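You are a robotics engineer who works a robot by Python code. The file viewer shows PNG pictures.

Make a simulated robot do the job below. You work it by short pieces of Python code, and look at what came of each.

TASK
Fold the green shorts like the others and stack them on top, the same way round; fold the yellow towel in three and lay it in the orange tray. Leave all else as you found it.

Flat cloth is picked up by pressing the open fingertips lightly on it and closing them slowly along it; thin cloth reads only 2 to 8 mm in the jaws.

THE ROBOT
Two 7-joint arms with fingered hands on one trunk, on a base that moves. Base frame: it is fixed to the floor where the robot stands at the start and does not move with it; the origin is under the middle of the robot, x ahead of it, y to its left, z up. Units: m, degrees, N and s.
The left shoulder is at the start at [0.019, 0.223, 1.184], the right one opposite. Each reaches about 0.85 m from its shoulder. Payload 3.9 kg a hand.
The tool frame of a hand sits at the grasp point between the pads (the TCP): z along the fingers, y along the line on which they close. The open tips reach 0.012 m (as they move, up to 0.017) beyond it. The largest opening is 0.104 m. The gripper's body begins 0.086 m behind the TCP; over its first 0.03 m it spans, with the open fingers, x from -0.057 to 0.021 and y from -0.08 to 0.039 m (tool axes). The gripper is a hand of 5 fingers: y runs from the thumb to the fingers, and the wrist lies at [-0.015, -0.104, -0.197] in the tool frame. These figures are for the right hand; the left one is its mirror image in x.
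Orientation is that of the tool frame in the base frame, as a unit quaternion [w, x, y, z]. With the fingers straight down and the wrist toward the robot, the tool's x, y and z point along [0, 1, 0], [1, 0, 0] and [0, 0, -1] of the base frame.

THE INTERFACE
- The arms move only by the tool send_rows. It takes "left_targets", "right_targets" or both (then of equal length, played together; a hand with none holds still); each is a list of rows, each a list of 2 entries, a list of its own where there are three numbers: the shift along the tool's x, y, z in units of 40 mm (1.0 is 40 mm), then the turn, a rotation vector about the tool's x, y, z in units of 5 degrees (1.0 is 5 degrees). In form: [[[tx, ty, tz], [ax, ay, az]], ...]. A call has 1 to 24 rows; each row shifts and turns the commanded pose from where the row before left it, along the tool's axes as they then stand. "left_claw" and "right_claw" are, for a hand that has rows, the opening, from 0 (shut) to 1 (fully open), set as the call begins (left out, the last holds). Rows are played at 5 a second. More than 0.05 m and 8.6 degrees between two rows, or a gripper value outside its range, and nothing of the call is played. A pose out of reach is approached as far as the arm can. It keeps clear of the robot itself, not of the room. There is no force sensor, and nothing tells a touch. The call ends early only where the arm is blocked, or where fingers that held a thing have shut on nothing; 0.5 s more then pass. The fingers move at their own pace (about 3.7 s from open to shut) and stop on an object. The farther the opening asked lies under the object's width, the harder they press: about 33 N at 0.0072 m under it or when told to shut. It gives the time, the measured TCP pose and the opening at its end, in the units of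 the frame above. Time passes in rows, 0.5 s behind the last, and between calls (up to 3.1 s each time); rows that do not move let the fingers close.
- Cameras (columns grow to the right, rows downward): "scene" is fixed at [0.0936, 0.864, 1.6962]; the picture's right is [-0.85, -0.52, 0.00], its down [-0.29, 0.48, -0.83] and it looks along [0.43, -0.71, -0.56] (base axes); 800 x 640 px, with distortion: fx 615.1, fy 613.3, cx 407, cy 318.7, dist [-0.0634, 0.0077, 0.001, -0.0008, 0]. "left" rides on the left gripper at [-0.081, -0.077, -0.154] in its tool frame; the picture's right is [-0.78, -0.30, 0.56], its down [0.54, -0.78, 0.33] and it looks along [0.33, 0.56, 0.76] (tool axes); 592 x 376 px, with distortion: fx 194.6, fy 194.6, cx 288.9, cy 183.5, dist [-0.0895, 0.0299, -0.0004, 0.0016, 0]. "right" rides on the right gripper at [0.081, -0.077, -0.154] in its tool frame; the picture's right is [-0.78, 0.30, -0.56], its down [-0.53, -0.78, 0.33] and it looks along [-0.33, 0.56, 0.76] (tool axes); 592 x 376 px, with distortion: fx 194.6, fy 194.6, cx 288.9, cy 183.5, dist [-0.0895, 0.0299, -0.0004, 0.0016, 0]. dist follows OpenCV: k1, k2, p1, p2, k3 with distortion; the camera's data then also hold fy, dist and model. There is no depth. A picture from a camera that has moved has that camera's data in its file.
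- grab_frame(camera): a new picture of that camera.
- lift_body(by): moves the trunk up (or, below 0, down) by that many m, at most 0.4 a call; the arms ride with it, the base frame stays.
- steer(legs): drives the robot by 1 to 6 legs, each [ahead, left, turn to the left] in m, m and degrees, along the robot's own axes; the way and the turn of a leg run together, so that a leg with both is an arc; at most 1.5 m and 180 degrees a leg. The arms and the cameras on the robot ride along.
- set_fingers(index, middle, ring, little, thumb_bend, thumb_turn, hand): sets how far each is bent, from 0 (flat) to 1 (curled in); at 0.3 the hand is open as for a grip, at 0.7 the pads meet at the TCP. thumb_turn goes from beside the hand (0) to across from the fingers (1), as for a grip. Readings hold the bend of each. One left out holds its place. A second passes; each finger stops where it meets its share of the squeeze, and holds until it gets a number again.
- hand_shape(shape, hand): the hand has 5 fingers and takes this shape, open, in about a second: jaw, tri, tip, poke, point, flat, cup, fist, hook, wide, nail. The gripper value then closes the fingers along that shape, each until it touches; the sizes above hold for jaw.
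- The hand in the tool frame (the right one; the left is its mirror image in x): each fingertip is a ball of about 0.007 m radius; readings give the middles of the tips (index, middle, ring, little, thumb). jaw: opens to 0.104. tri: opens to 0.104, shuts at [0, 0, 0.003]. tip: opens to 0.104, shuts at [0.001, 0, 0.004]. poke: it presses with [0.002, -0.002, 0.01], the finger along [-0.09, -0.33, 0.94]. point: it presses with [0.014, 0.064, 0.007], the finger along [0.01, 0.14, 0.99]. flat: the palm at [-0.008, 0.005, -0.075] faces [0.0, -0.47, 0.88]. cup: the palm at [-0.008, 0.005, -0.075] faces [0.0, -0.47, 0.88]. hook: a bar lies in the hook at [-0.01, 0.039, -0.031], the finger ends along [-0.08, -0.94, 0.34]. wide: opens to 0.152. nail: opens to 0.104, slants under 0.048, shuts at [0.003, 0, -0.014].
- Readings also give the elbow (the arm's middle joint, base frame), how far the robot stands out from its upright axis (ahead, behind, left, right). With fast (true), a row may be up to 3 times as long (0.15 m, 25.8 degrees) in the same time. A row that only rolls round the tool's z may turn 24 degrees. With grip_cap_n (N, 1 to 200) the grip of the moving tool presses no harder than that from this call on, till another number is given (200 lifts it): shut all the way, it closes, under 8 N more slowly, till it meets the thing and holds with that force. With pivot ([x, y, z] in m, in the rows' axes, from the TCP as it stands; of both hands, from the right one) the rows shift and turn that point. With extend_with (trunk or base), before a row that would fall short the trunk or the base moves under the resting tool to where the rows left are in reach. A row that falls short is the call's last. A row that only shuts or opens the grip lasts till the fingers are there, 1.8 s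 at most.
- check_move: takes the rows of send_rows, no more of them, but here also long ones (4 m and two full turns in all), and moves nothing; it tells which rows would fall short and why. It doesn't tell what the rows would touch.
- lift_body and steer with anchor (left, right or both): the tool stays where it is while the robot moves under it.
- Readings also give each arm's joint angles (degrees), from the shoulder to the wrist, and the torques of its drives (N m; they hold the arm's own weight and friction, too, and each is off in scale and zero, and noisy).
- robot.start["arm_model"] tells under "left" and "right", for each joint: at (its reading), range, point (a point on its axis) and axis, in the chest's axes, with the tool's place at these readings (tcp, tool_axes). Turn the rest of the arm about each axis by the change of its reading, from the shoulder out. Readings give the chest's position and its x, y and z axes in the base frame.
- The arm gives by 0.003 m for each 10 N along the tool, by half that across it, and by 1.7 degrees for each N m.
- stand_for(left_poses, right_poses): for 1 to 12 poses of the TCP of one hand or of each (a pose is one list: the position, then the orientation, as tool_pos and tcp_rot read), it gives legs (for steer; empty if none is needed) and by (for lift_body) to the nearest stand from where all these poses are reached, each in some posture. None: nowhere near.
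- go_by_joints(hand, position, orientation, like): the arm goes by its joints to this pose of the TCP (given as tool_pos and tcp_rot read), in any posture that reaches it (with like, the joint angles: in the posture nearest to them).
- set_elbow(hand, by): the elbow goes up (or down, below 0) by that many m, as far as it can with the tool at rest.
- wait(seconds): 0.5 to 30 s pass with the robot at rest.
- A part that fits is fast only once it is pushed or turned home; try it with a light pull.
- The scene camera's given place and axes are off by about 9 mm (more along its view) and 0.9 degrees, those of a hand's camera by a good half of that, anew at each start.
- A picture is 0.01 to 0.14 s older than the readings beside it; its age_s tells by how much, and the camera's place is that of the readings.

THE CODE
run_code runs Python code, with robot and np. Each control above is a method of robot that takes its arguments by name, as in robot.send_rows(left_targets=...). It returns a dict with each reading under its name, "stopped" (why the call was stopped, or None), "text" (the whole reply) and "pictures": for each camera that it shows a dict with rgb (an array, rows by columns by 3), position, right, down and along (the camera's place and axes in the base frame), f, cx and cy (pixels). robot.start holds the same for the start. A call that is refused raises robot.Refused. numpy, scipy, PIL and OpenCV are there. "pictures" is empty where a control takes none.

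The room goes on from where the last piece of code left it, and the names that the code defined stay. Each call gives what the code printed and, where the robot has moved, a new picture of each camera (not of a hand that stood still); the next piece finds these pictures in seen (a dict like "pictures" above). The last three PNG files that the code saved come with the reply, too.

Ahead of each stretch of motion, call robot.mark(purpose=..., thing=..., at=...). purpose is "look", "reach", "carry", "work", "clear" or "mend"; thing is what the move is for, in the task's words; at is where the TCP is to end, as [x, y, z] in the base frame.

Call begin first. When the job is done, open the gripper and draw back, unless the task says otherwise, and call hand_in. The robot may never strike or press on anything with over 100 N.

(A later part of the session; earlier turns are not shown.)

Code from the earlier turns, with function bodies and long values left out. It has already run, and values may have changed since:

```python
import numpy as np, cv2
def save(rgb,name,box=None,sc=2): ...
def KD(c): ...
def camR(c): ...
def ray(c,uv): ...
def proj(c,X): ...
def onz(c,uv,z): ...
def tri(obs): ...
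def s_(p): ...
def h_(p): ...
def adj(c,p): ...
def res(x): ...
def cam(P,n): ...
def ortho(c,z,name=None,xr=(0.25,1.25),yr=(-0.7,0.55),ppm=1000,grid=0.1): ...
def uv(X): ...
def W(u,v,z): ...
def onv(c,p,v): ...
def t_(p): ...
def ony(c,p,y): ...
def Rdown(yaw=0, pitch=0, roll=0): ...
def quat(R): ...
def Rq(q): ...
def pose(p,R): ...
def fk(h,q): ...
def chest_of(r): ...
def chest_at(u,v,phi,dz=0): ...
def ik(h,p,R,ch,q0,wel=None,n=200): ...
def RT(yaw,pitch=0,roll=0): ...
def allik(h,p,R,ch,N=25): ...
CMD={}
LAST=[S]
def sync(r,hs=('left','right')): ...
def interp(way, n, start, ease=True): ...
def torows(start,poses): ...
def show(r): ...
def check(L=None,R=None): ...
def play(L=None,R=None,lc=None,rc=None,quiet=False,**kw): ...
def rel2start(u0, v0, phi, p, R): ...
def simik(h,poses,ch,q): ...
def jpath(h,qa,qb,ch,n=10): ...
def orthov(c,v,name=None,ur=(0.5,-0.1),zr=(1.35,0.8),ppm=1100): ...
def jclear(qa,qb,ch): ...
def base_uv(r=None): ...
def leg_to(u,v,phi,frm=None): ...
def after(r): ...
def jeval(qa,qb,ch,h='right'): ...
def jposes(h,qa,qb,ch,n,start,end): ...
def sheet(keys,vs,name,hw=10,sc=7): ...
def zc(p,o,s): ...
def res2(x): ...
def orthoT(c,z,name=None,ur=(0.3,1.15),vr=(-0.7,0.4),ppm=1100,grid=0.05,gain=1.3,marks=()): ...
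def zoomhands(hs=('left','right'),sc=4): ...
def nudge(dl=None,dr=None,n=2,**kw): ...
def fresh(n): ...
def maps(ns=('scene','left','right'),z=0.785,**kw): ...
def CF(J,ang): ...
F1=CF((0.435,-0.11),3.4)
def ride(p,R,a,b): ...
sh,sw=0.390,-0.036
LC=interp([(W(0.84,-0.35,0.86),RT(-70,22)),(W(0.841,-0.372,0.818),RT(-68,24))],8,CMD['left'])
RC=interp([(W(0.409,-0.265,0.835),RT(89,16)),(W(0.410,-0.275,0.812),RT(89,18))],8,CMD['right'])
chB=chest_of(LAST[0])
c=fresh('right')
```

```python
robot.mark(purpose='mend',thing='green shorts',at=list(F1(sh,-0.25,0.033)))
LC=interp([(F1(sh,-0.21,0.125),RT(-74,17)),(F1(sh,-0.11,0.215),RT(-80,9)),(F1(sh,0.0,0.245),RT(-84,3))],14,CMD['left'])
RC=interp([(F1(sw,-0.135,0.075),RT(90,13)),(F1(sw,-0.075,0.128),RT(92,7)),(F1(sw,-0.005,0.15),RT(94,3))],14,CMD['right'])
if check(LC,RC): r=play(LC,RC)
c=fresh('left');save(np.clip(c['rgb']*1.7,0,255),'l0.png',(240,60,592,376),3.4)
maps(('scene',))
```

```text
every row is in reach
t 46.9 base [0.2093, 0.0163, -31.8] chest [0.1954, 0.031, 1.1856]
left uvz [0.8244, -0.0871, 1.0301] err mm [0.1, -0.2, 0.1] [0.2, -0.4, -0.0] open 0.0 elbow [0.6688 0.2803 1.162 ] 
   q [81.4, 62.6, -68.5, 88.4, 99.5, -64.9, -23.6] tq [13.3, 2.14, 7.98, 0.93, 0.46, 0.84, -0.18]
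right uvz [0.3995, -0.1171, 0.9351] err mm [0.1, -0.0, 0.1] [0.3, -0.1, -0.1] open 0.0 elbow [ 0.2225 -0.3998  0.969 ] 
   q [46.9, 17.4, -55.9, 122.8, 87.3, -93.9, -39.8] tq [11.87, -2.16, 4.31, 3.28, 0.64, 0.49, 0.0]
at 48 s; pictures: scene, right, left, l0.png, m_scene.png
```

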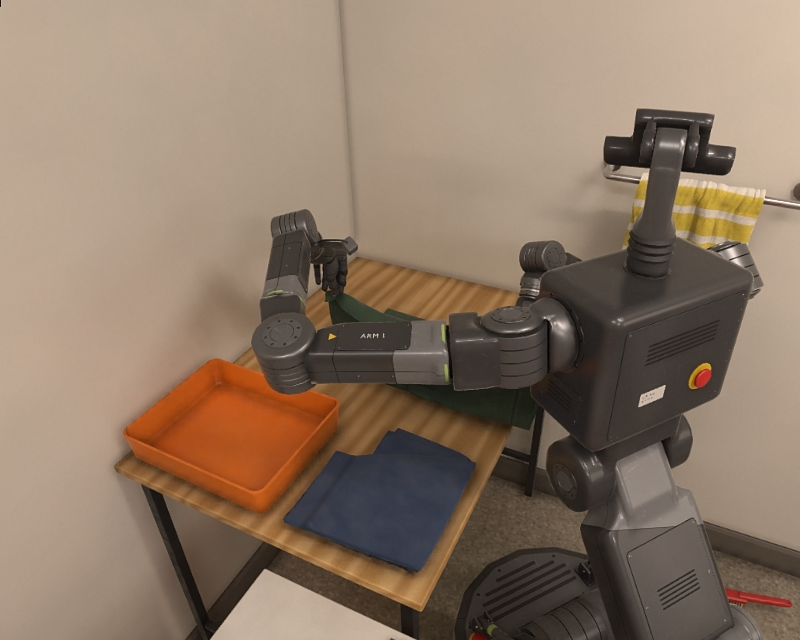

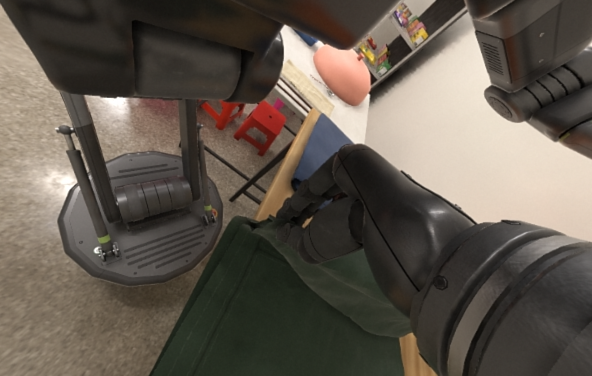

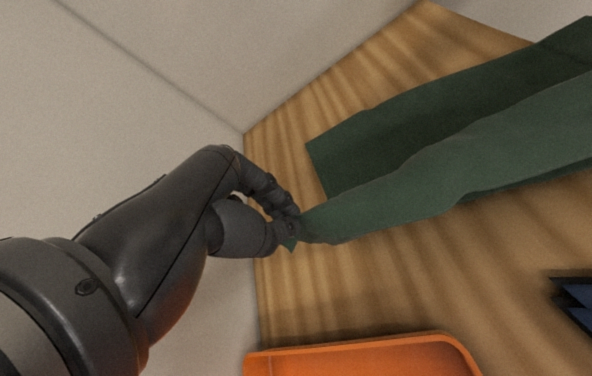

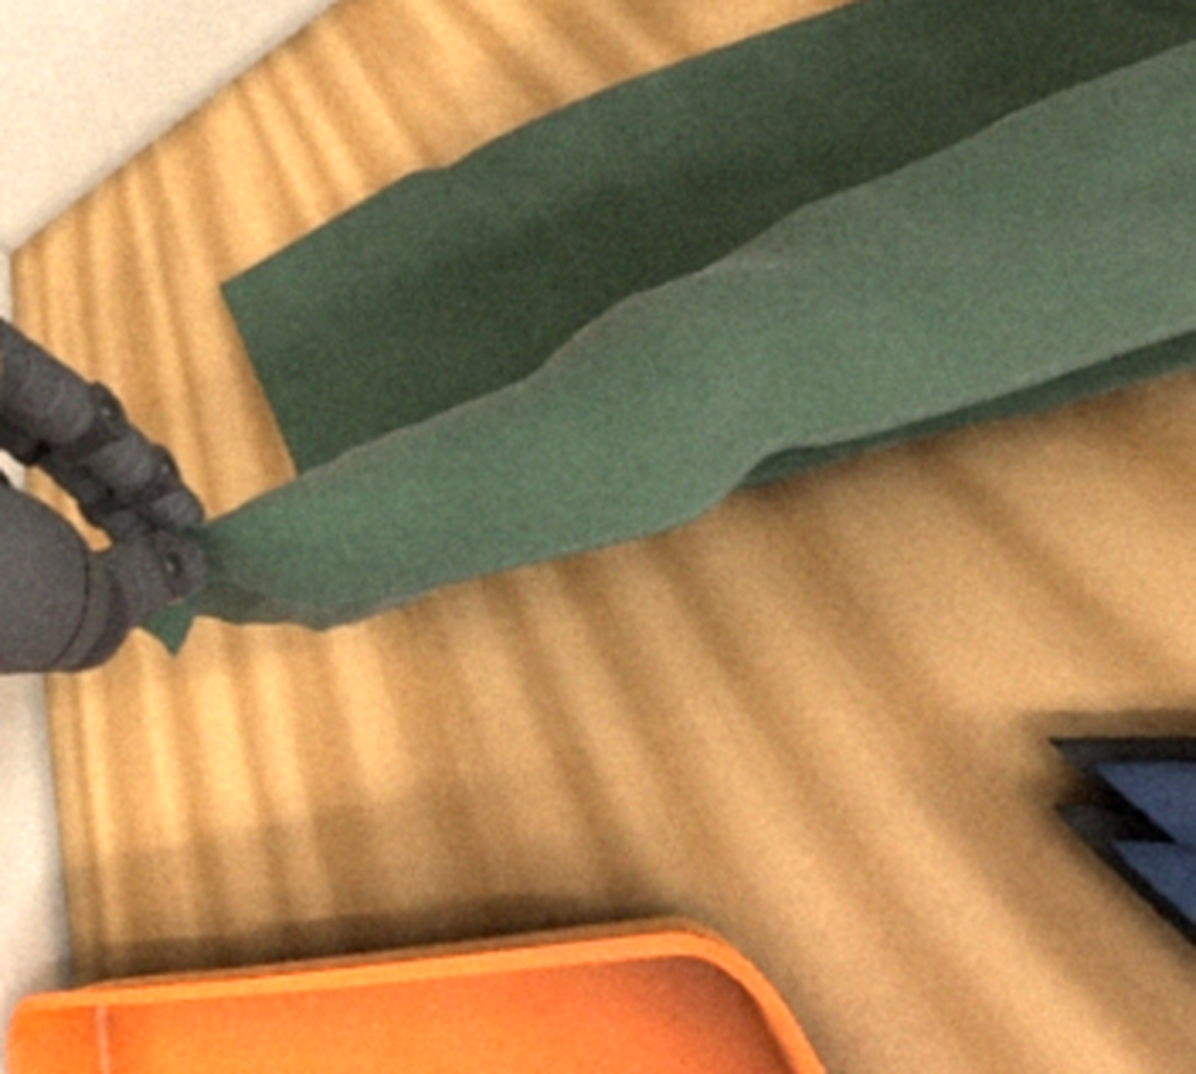

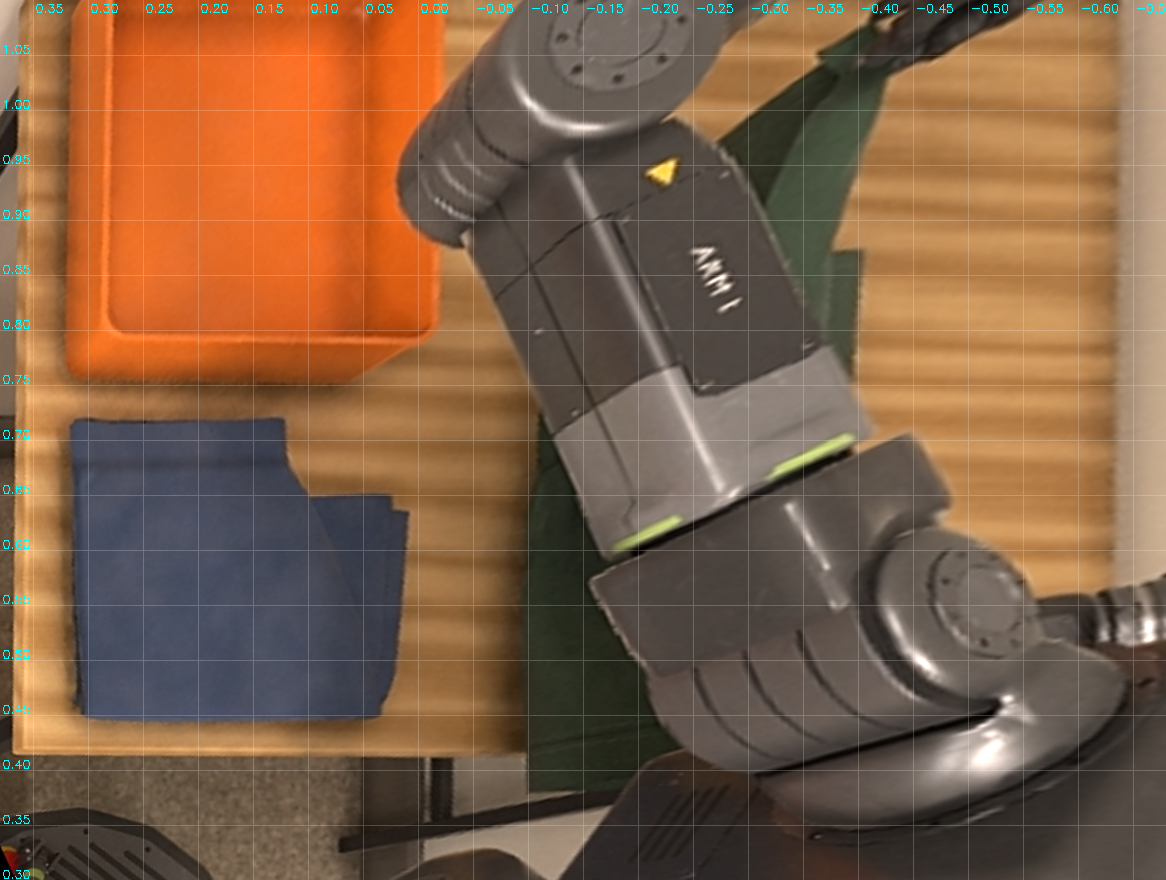

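```python
robot.mark(purpose='work',thing='green shorts',at=list(F1(sh,-0.252,0.033)))
LC=interp([(F1(sh,-0.07,0.215),RT(-82,6)),(F1(sh,-0.14,0.158),RT(-78,11)),(F1(sh,-0.21,0.085),RT(-74,16)),(F1(sh,-0.252,0.033),RT(-72,18))],18,CMD['left'])
RC=interp([(F1(sw,-0.045,0.13),RT(93,6)),(F1(sw,-0.088,0.095),RT(91,11)),(F1(sw,-0.13,0.055),RT(90,16)),(F1(sw,-0.157,0.027),RT(89,18))],18,CMD['right'])
if check(LC,RC): r=play(LC,RC)
orthoT(fresh('left'),0.787,'a.png',(0.6,0.95),(-0.5,-0.15),2600,gain=2.0)
orthoT(fresh('right'),0.787,'b.png',(0.33,0.68),(-0.42,-0.05),2600,gain=1.9)
orthoT(fresh('scene'),0.79,'c.png',(0.33,0.92),(-0.3,-0.05),2000,gain=2.0);
```

```text
every row is in reach
t 53.0 base [0.2093, 0.0163, -31.8] chest [0.1949, 0.0289, 1.1856]
left uvz [0.8392, -0.3393, 0.8183] err mm [0.1, -0.9, 0.3] [0.1, -0.2, 0.2] open 0.0 elbow [0.6475 0.0694 1.047 ] 
   q [64.4, 21.7, -72.2, 47.2, 85.7, -24.5, -23.4] tq [18.76, 1.82, 5.52, 2.96, 0.44, 0.94, -0.22]
right uvz [0.4081, -0.2693, 0.8124] err mm [-0.2, -0.5, 0.4] [0.3, -0.1, 0.1] open 0.0 elbow [ 0.1164 -0.4223  0.953 ] 
   q [34.0, 32.7, -45.0, 93.8, 99.9, -91.3, -84.3] tq [13.44, 2.45, 4.09, 4.03, 0.84, 0.03, 0.13]
at 53 s; pictures: scene, right, left, a.png, b.png, c.png
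```

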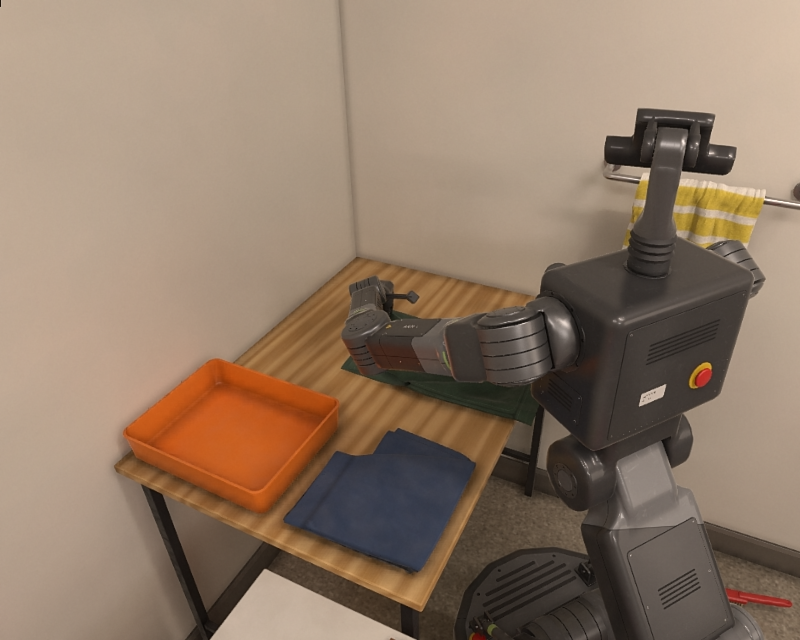

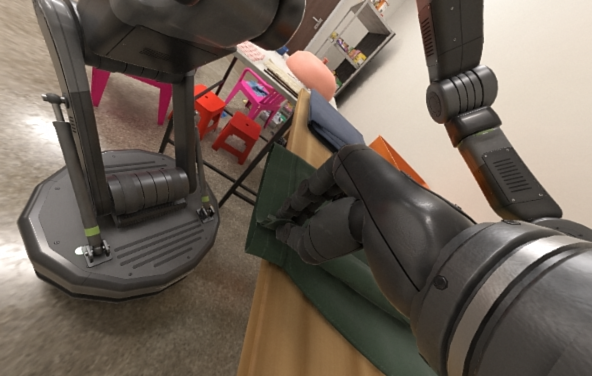

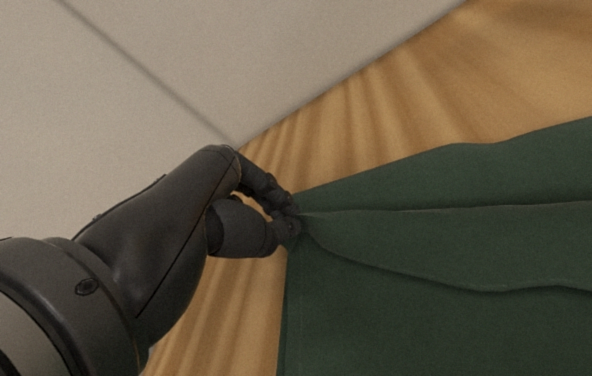

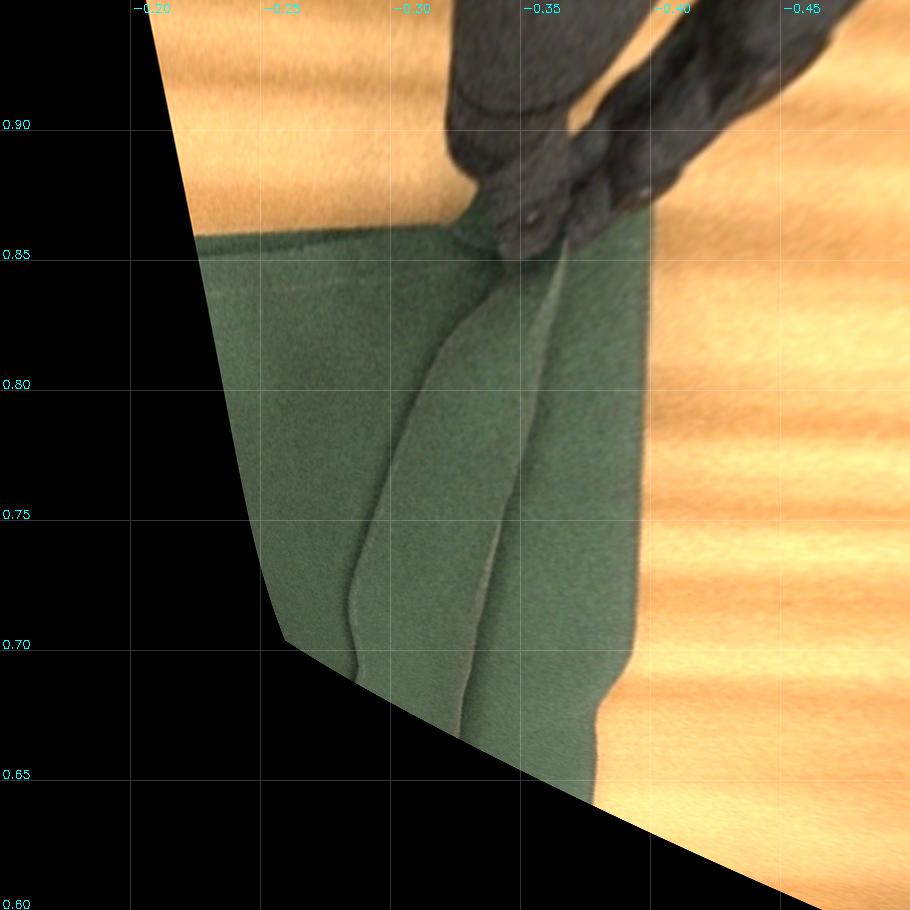

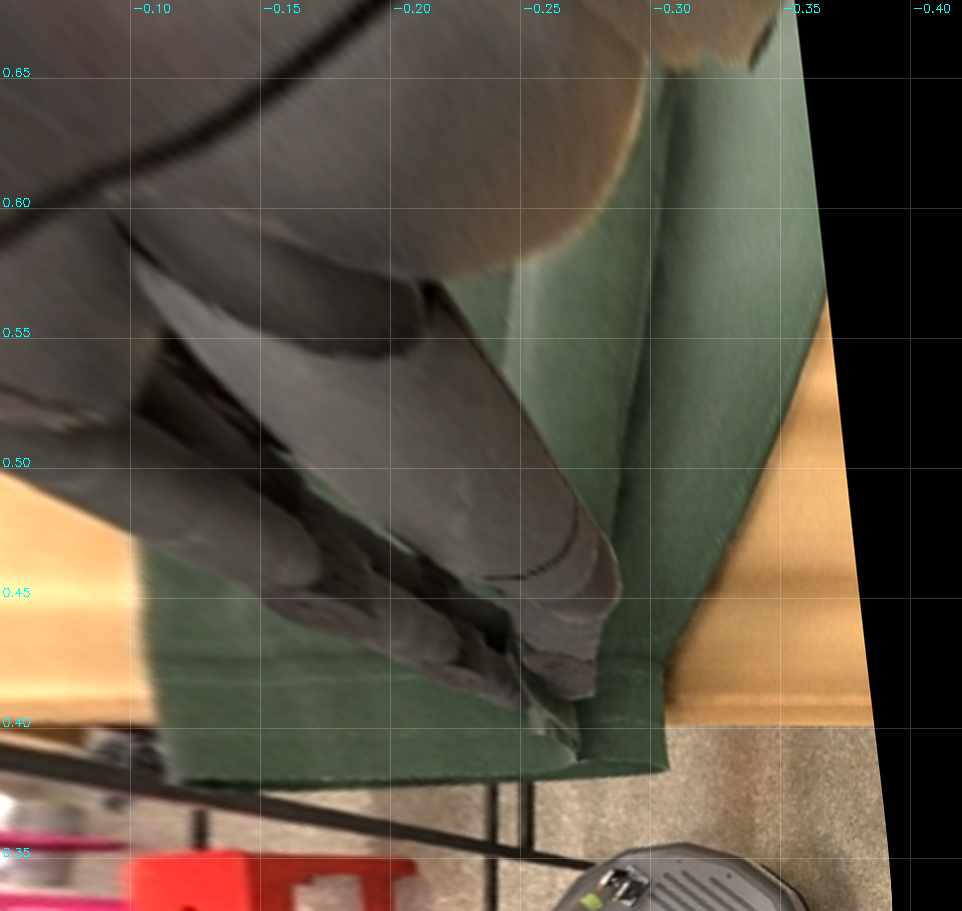

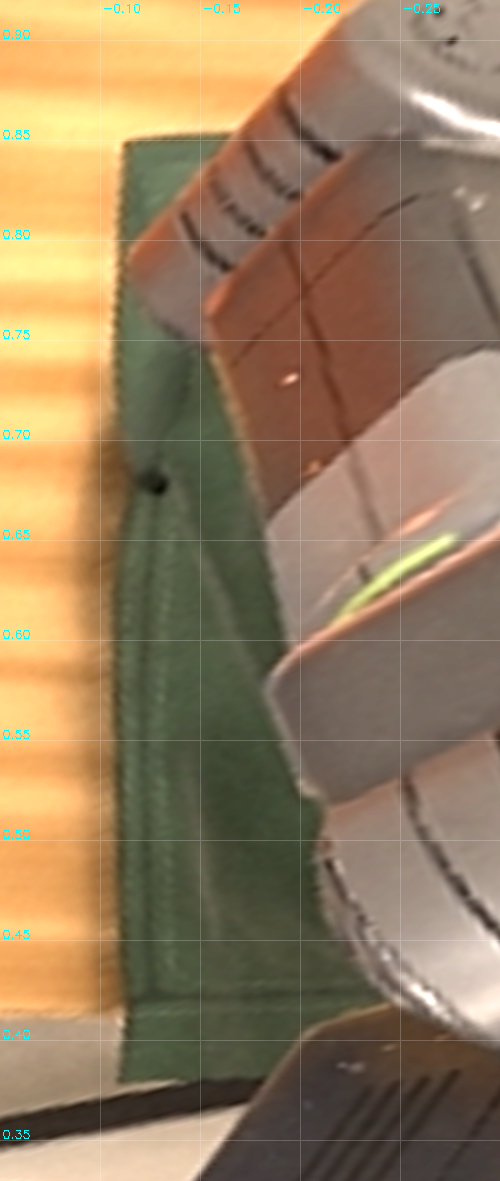

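```python
robot.mark(purpose='clear',thing='green shorts',at=list(W(0.83,-0.38,0.87)))
L0,R0=CMD['left'],CMD['right']
Lp=[L0]*4+interp([(L0[0]+W(0,-0.025,0.004),L0[1])],5,L0); Rp=[R0]*4+interp([(R0[0]+W(0,-0.02,0.004),R0[1])],5,R0)
r=play(Lp,Rp,lc=0.55,rc=0.55)
c=fresh('left');save(np.clip(c['rgb']*2.0,0,255),'l0.png',(240,100,592,376),3.6)
c=fresh('right');save(np.clip(c['rgb']*1.9,0,255),'r0.png',(190,130,450,376),4.5)
```

```text
t 56.4 base [0.2093, 0.0163, -31.8] chest [0.1949, 0.0285, 1.1856]
left uvz [0.8389, -0.3651, 0.8221] err mm [-0.2, -1.7, 0.1] [0.1, -0.2, 0.2] open 0.0573 elbow [0.6369 0.0373 1.05  ] 
   q [65.7, 15.9, -70.2, 39.4, 88.1, -25.5, -28.4] tq [19.56, 1.64, 4.77, 3.72, 0.48, 0.9, -0.23]
right uvz [0.4086, -0.2896, 0.8157] err mm [0.3, -0.7, -0.3] [0.3, -0.1, 0.1] open 0.0573 elbow [ 0.1178 -0.4275  0.958 ] 
   q [35.3, 33.4, -44.1, 91.3, 101.1, -93.2, -86.3] tq [13.74, 2.91, 4.59, 4.0, 0.91, -0.02, 0.06]
at 56 s; pictures: scene, right, left, l0.png, r0.png
```

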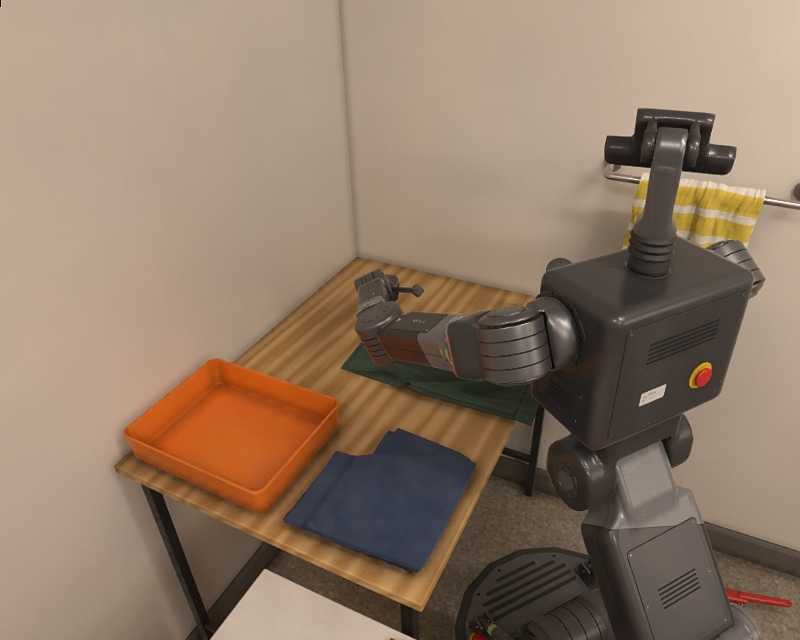

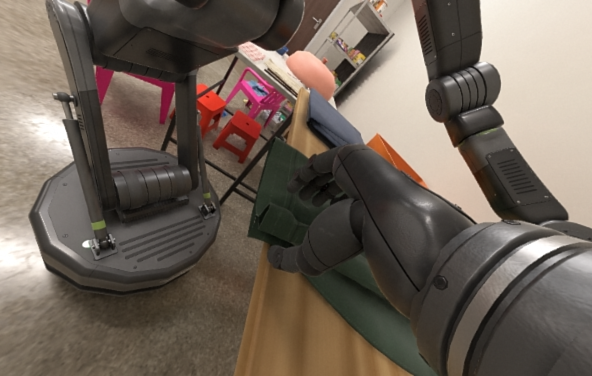

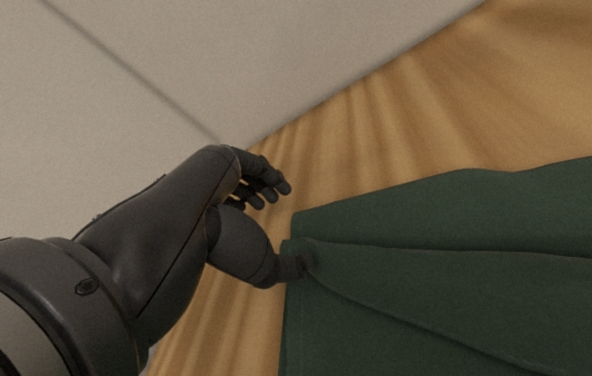

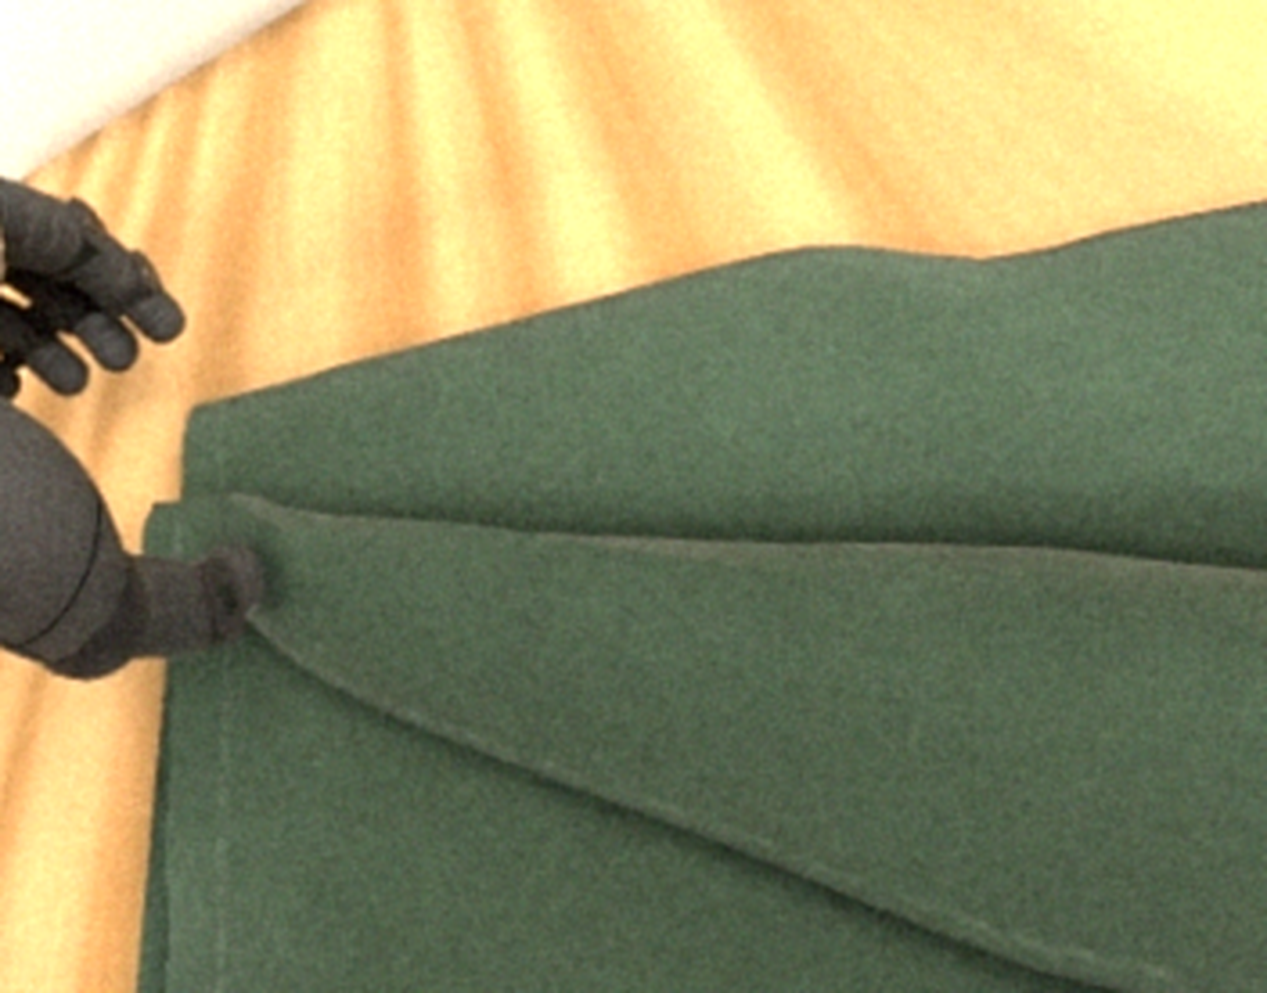

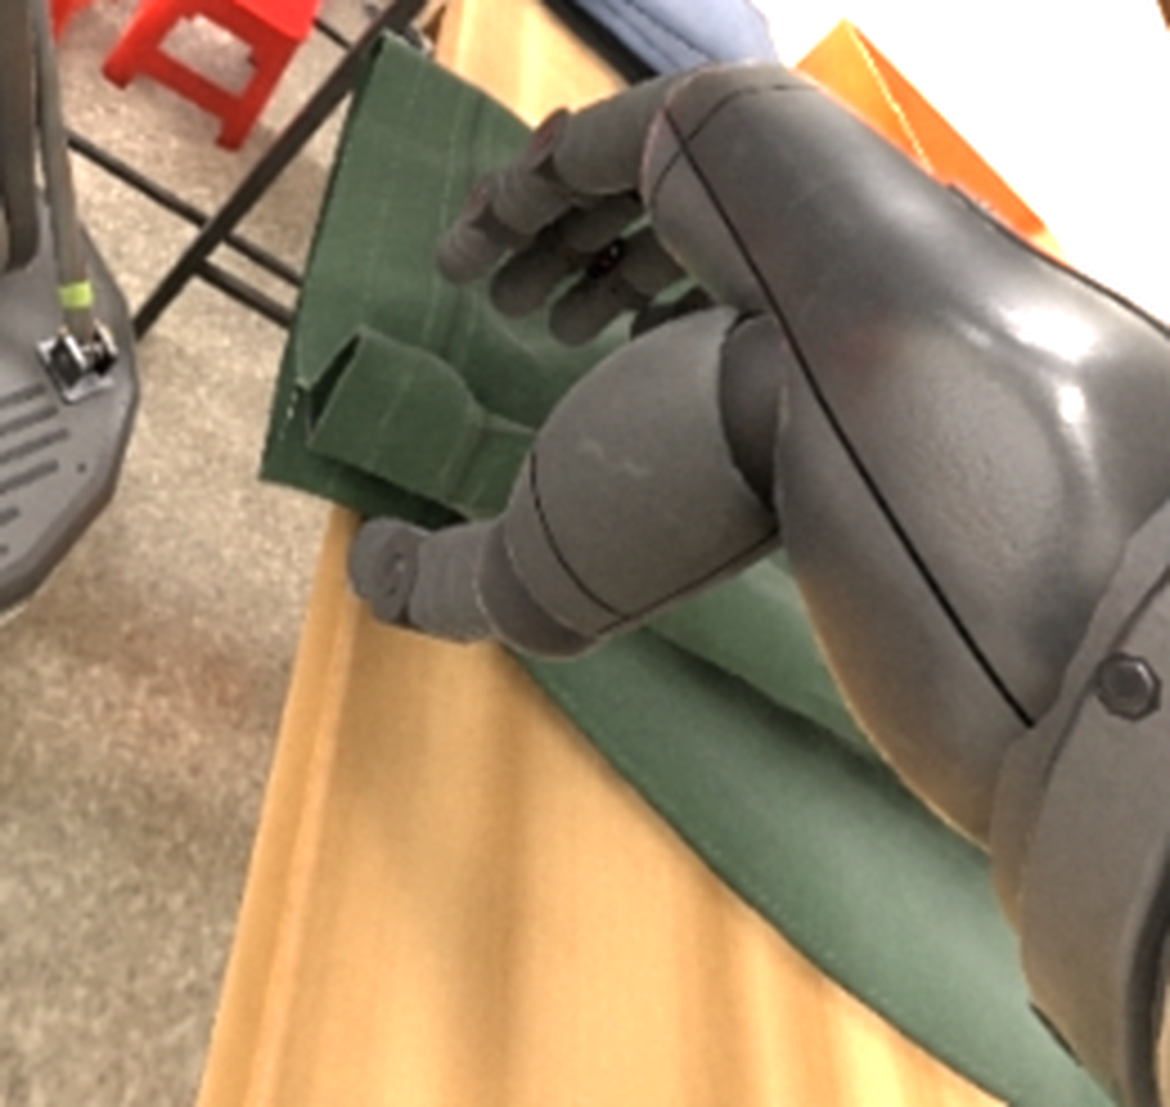

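```python
P4={n:fresh(n) for n in ('left','right','scene')}
orthoT(P4['left'],0.79,'a.png',(0.6,0.95),(-0.5,-0.15),2600,gain=2.0)
orthoT(P4['right'],0.795,'b.png',(0.33,0.68),(-0.42,-0.05),2600,gain=1.9)
orthoT(P4['scene'],0.79,'c.png',(0.33,0.92),(-0.3,-0.05),2000,gain=2.0);
def tips(h,r=None):
    r=r or LAST[0]; R=Rq(r[h+'_tcp_rot']); return np.array([uv(np.array(r[h+'_tool_pos'])+R@np.array(t)) for t in r[h+'_fingertips']])
print(tips('left'),tips('right'))
```

```text
[[ 0.844  -0.4006  0.83  ]
 [ 0.8609 -0.3951  0.8288]
 [ 0.8758 -0.3891  0.8336]
 [ 0.8892 -0.3825  0.8457]
 [ 0.8286 -0.3324  0.8084]] [[ 0.4028 -0.2555  0.8228]
 [ 0.4201 -0.2544  0.8224]
 [ 0.4363 -0.2556  0.8276]
 [ 0.4521 -0.2579  0.8391]
 [ 0.4077 -0.3235  0.8013]]
at 56 s; pictures: a.png, b.png, c.png
```

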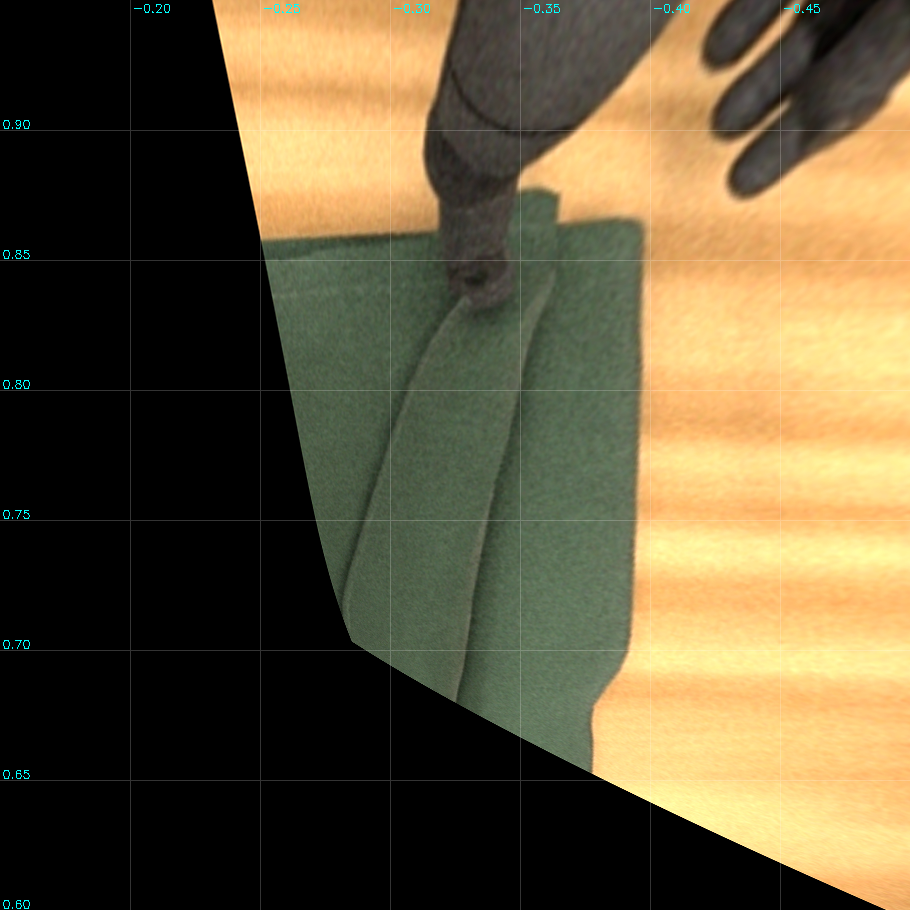

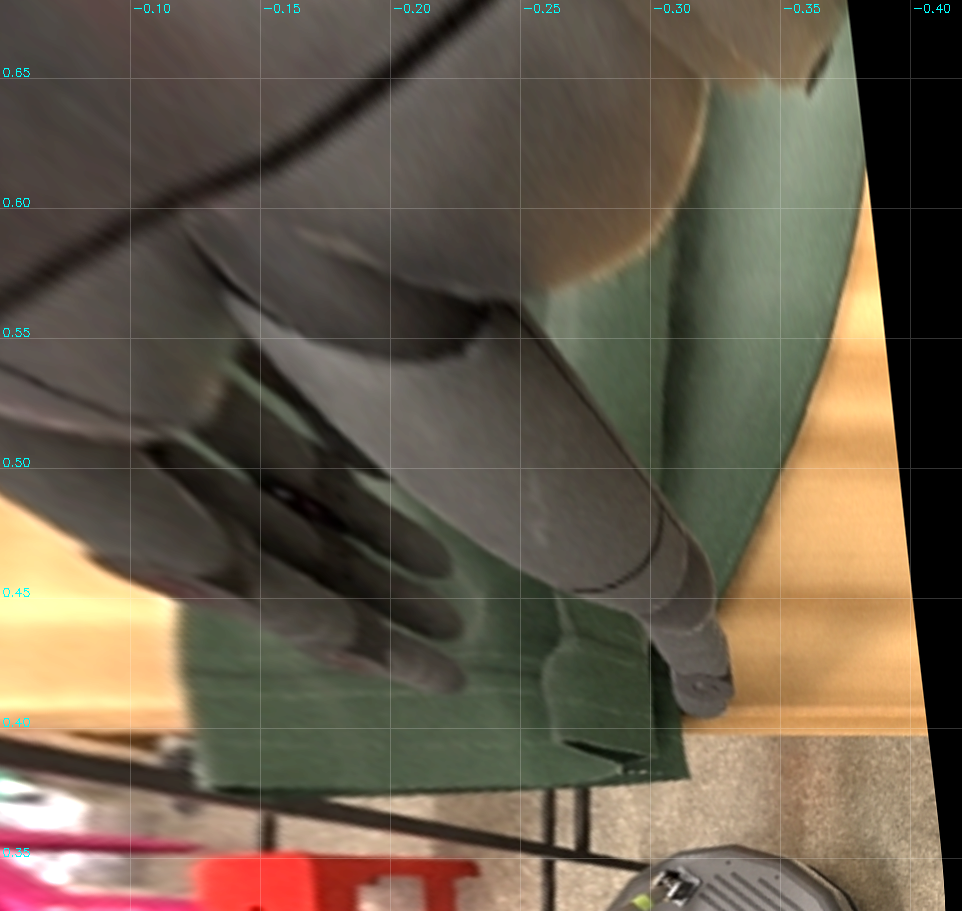

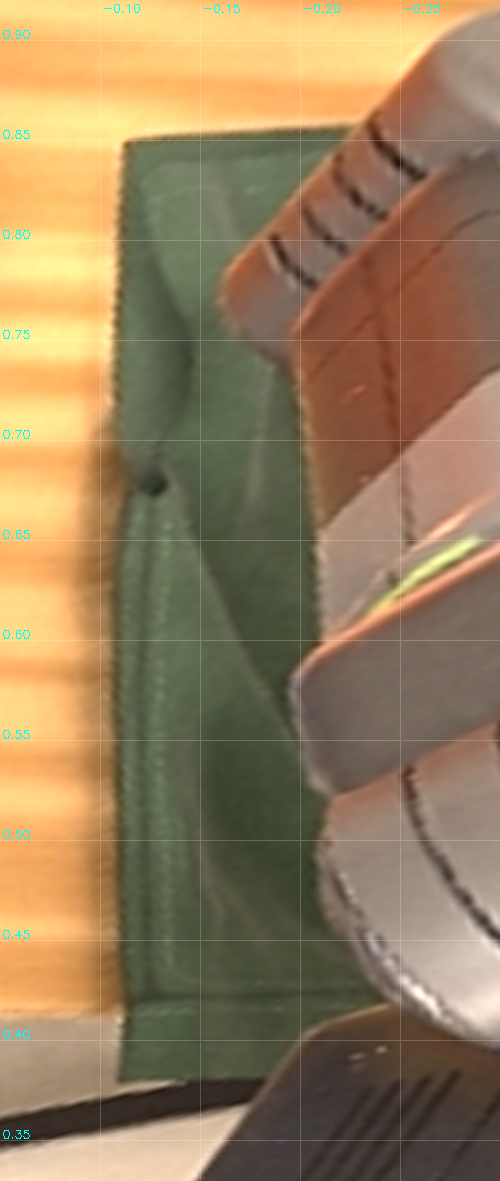

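```python
def tipo(h,i,op):
    y=op/2+0.0074; s=-1 if h=='left' else 1
    return [np.array([s*0.0062,y,0.0035]),np.array([-s*0.011,y,0.0038]),None,None,np.array([0,-y,0.0032])][i]
def bytip(h,i,op,p,R): return (W(*p)-R@tipo(h,i,op),R)
RL=RT(-75,18); RR=RT(86,-5)
opL,opR=0.0573,0.08
La=[bytip('left',4,opL,(0.815,-0.30,0.822),RL),bytip('left',4,opL,(0.785,-0.272,0.812),RL),bytip('left',4,opL,(0.78,-0.275,0.7945),RL)]
Ra=[bytip('right',1,opR,(0.44,-0.24,0.828),RT(88,4)),bytip('right',1,opR,(0.465,-0.228,0.812),RR),bytip('right',1,opR,(0.465,-0.232,0.7945),RR)]
Lp=interp(La,9,CMD['left']); Rp=interp(Ra,9,CMD['right'])
Lq=interp([bytip('left',4,opL,(0.765,-0.385,0.7945),RL)],10,Lp[-1]); Rq_=interp([bytip('right',1,opR,(0.468,-0.325,0.7945),RR)],10,Rp[-1])
chB=chest_of(LAST[0])
simik('left',Lp+Lq,chB,LAST[0]['left_joint angles']); simik('right',Rp+Rq_,chB,LAST[0]['right_joint angles'])
check(Lp+Lq,Rp+Rq_)
```

```text
left 0 [ 65.  18. -71.  43.  87. -26. -27.] 0.0 0.0 elbow [0.644  0.0495 1.0486] wrist [ 0.8025 -0.1996  0.9803]
left 3 [ 64.  26. -73.  57.  83. -26. -19.] 0.0 0.0 elbow [0.6587 0.0945 1.0502] wrist [ 0.7933 -0.1703  0.9904]
left 6 [ 61.  32. -74.  69.  71. -25.  -5.] 0.0 0.0 elbow [0.6615 0.1317 1.0434] wrist [ 0.7665 -0.1456  0.9808]
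left 9 [ 60.  30. -75.  66.  70. -23.  -6.] 0.0 0.0 elbow [0.656  0.1192 1.0354] wrist [ 0.7606 -0.1561  0.964 ]
left 12 [ 62.  24. -75.  59.  71. -23.  -7.] 0.0 0.0 elbow [0.6488 0.0843 1.0352] wrist [ 0.756 -0.19   0.964]
left 15 [ 64.  16. -75.  49.  75. -23. -12.] 0.0 0.0 elbow [0.6344 0.0405 1.0374] wrist [ 0.7506 -0.2296  0.964 ]
left 18 [ 65.   9. -73.  39.  80. -23. -20.] 0.0 0.0 elbow [0.6172 0.0045 1.0408] wrist [ 0.7467 -0.2584  0.964 ]
right 0 [ 36.  34. -45.  93.  99. -93. -84.] 0.0 0.0 elbow [ 0.121  -0.429   0.9605] wrist [ 0.4232 -0.4435  0.9789]
right 3 [ 39.  33. -48.  98.  92. -92. -77.] 0.0 0.0 elbow [ 0.1353 -0.4337  0.968 ] wrist [ 0.4348 -0.4145  1.01  ]
right 6 [ 43.  29. -53. 100.  81. -91. -68.] 0.0 0.0 elbow [ 0.1636 -0.4284  0.9696] wrist [ 0.4558 -0.3698  1.0246]
right 9 [ 42.  28. -54.  97.  79. -90. -70.] 0.0 0.0 elbow [ 0.1645 -0.4259  0.9671] wrist [ 0.4599 -0.3722  1.0081]
right 12 [ 43.  30. -52.  94.  81. -91. -74.] 0.0 0.0 elbow [ 0.1614 -0.4331  0.9742] wrist [ 0.4608 -0.4009  1.0081]
right 15 [ 45.  31. -51.  89.  82. -92. -79.] 0.0 0.0 elbow [ 0.16   -0.4404  0.9823] wrist [ 0.4619 -0.4343  1.0081]
right 18 [ 46.  31. -51.  86.  83. -93. -83.] 0.0 0.0 elbow [ 0.1606 -0.445   0.9883] wrist [ 0.4627 -0.4587  1.0081]
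every row is in reach
at 56 s; pictures: scene
```

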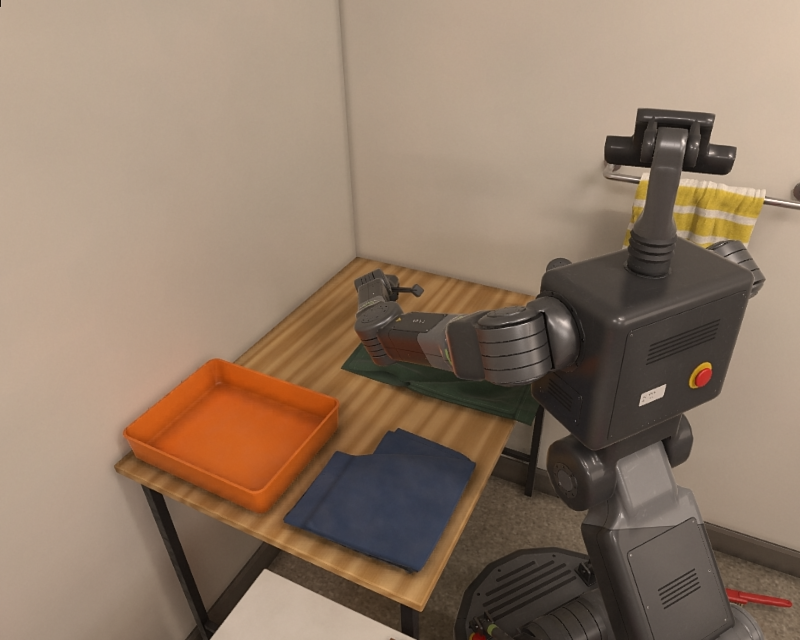

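```python
robot.mark(purpose='mend',thing='green shorts',at=list(Lq[-1][0]))
r=robot.set_elbow(hand='right',by=-0.03); LAST[0]=r; show(r)
r=play(Lp,Rp,rc=opR/0.104); print(tips('left'),tips('right'))
c=fresh('left');save(np.clip(c['rgb']*2.0,0,255),'l0.png',(190,100,592,376),3.2)
c=fresh('right');save(np.clip(c['rgb']*1.9,0,255),'r0.png',(190,130,450,376),4.5)
```

```text
t 57.5 base [0.2093, 0.0163, -31.8] chest [0.1949, 0.0286, 1.1858]
left uvz [0.8393, -0.3647, 0.822] err mm [0.2, -1.3, -0.0] [0.1, -0.2, 0.2] open 0.0573 elbow [0.6369 0.0373 1.05  ] 
   q [65.7, 15.9, -70.1, 39.2, 88.2, -25.5, -28.7] tq [18.34, 0.56, 4.77, 2.99, 0.58, 0.8, -0.23]
right uvz [0.4084, -0.2892, 0.8162] err mm [0.1, -0.3, 0.2] [0.3, -0.1, 0.1] open 0.0573 elbow [ 0.1247 -0.3921  0.928 ] 
   q [29.0, 26.5, -31.6, 91.4, 92.6, -102.7, -85.0] tq [13.38, 2.52, 3.45, 4.42, 0.97, 0.05, 0.06]
t 59.8 base [0.2093, 0.0163, -31.8] chest [0.1949, 0.0293, 1.1866]
left uvz [0.7887, -0.308, 0.8084] err mm [0.1, -0.8, -0.3] [0.4, -0.3, -0.0] open 0.0573 elbow [0.6578 0.1256 1.043 ] 
   q [61.4, 31.3, -77.4, 66.8, 70.7, -21.7, -4.2] tq [16.15, 1.81, 6.53, 2.58, 0.21, 0.87, -0.18]
right uvz [0.4508, -0.2782, 0.8028] err mm [0.1, -0.2, 0.4] [0.3, -0.0, -0.1] open 0.0805 elbow [ 0.1642 -0.3994  0.943 ] 
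   q [36.7, 23.6, -45.7, 98.0, 73.0, -96.1, -70.8] tq [13.15, 0.29, 4.33, 4.88, 0.62, 0.25, 0.02]
[[ 0.7918 -0.3438  0.8161]
 [ 0.809  -0.3392  0.815 ]
 [ 0.8242 -0.3341  0.8198]
 [ 0.8378 -0.3283  0.832 ]
 [ 0.7802 -0.2748  0.7948]] [[ 0.4482 -0.2314  0.7954]
 [ 0.4652 -0.2328  0.795 ]
 [ 0.4824 -0.232   0.7989]
 [ 0.4967 -0.2322  0.8136]
 [ 0.4473 -0.3266  0.8038]]
at 60 s; pictures: scene, right, left, l0.png, r0.png
```

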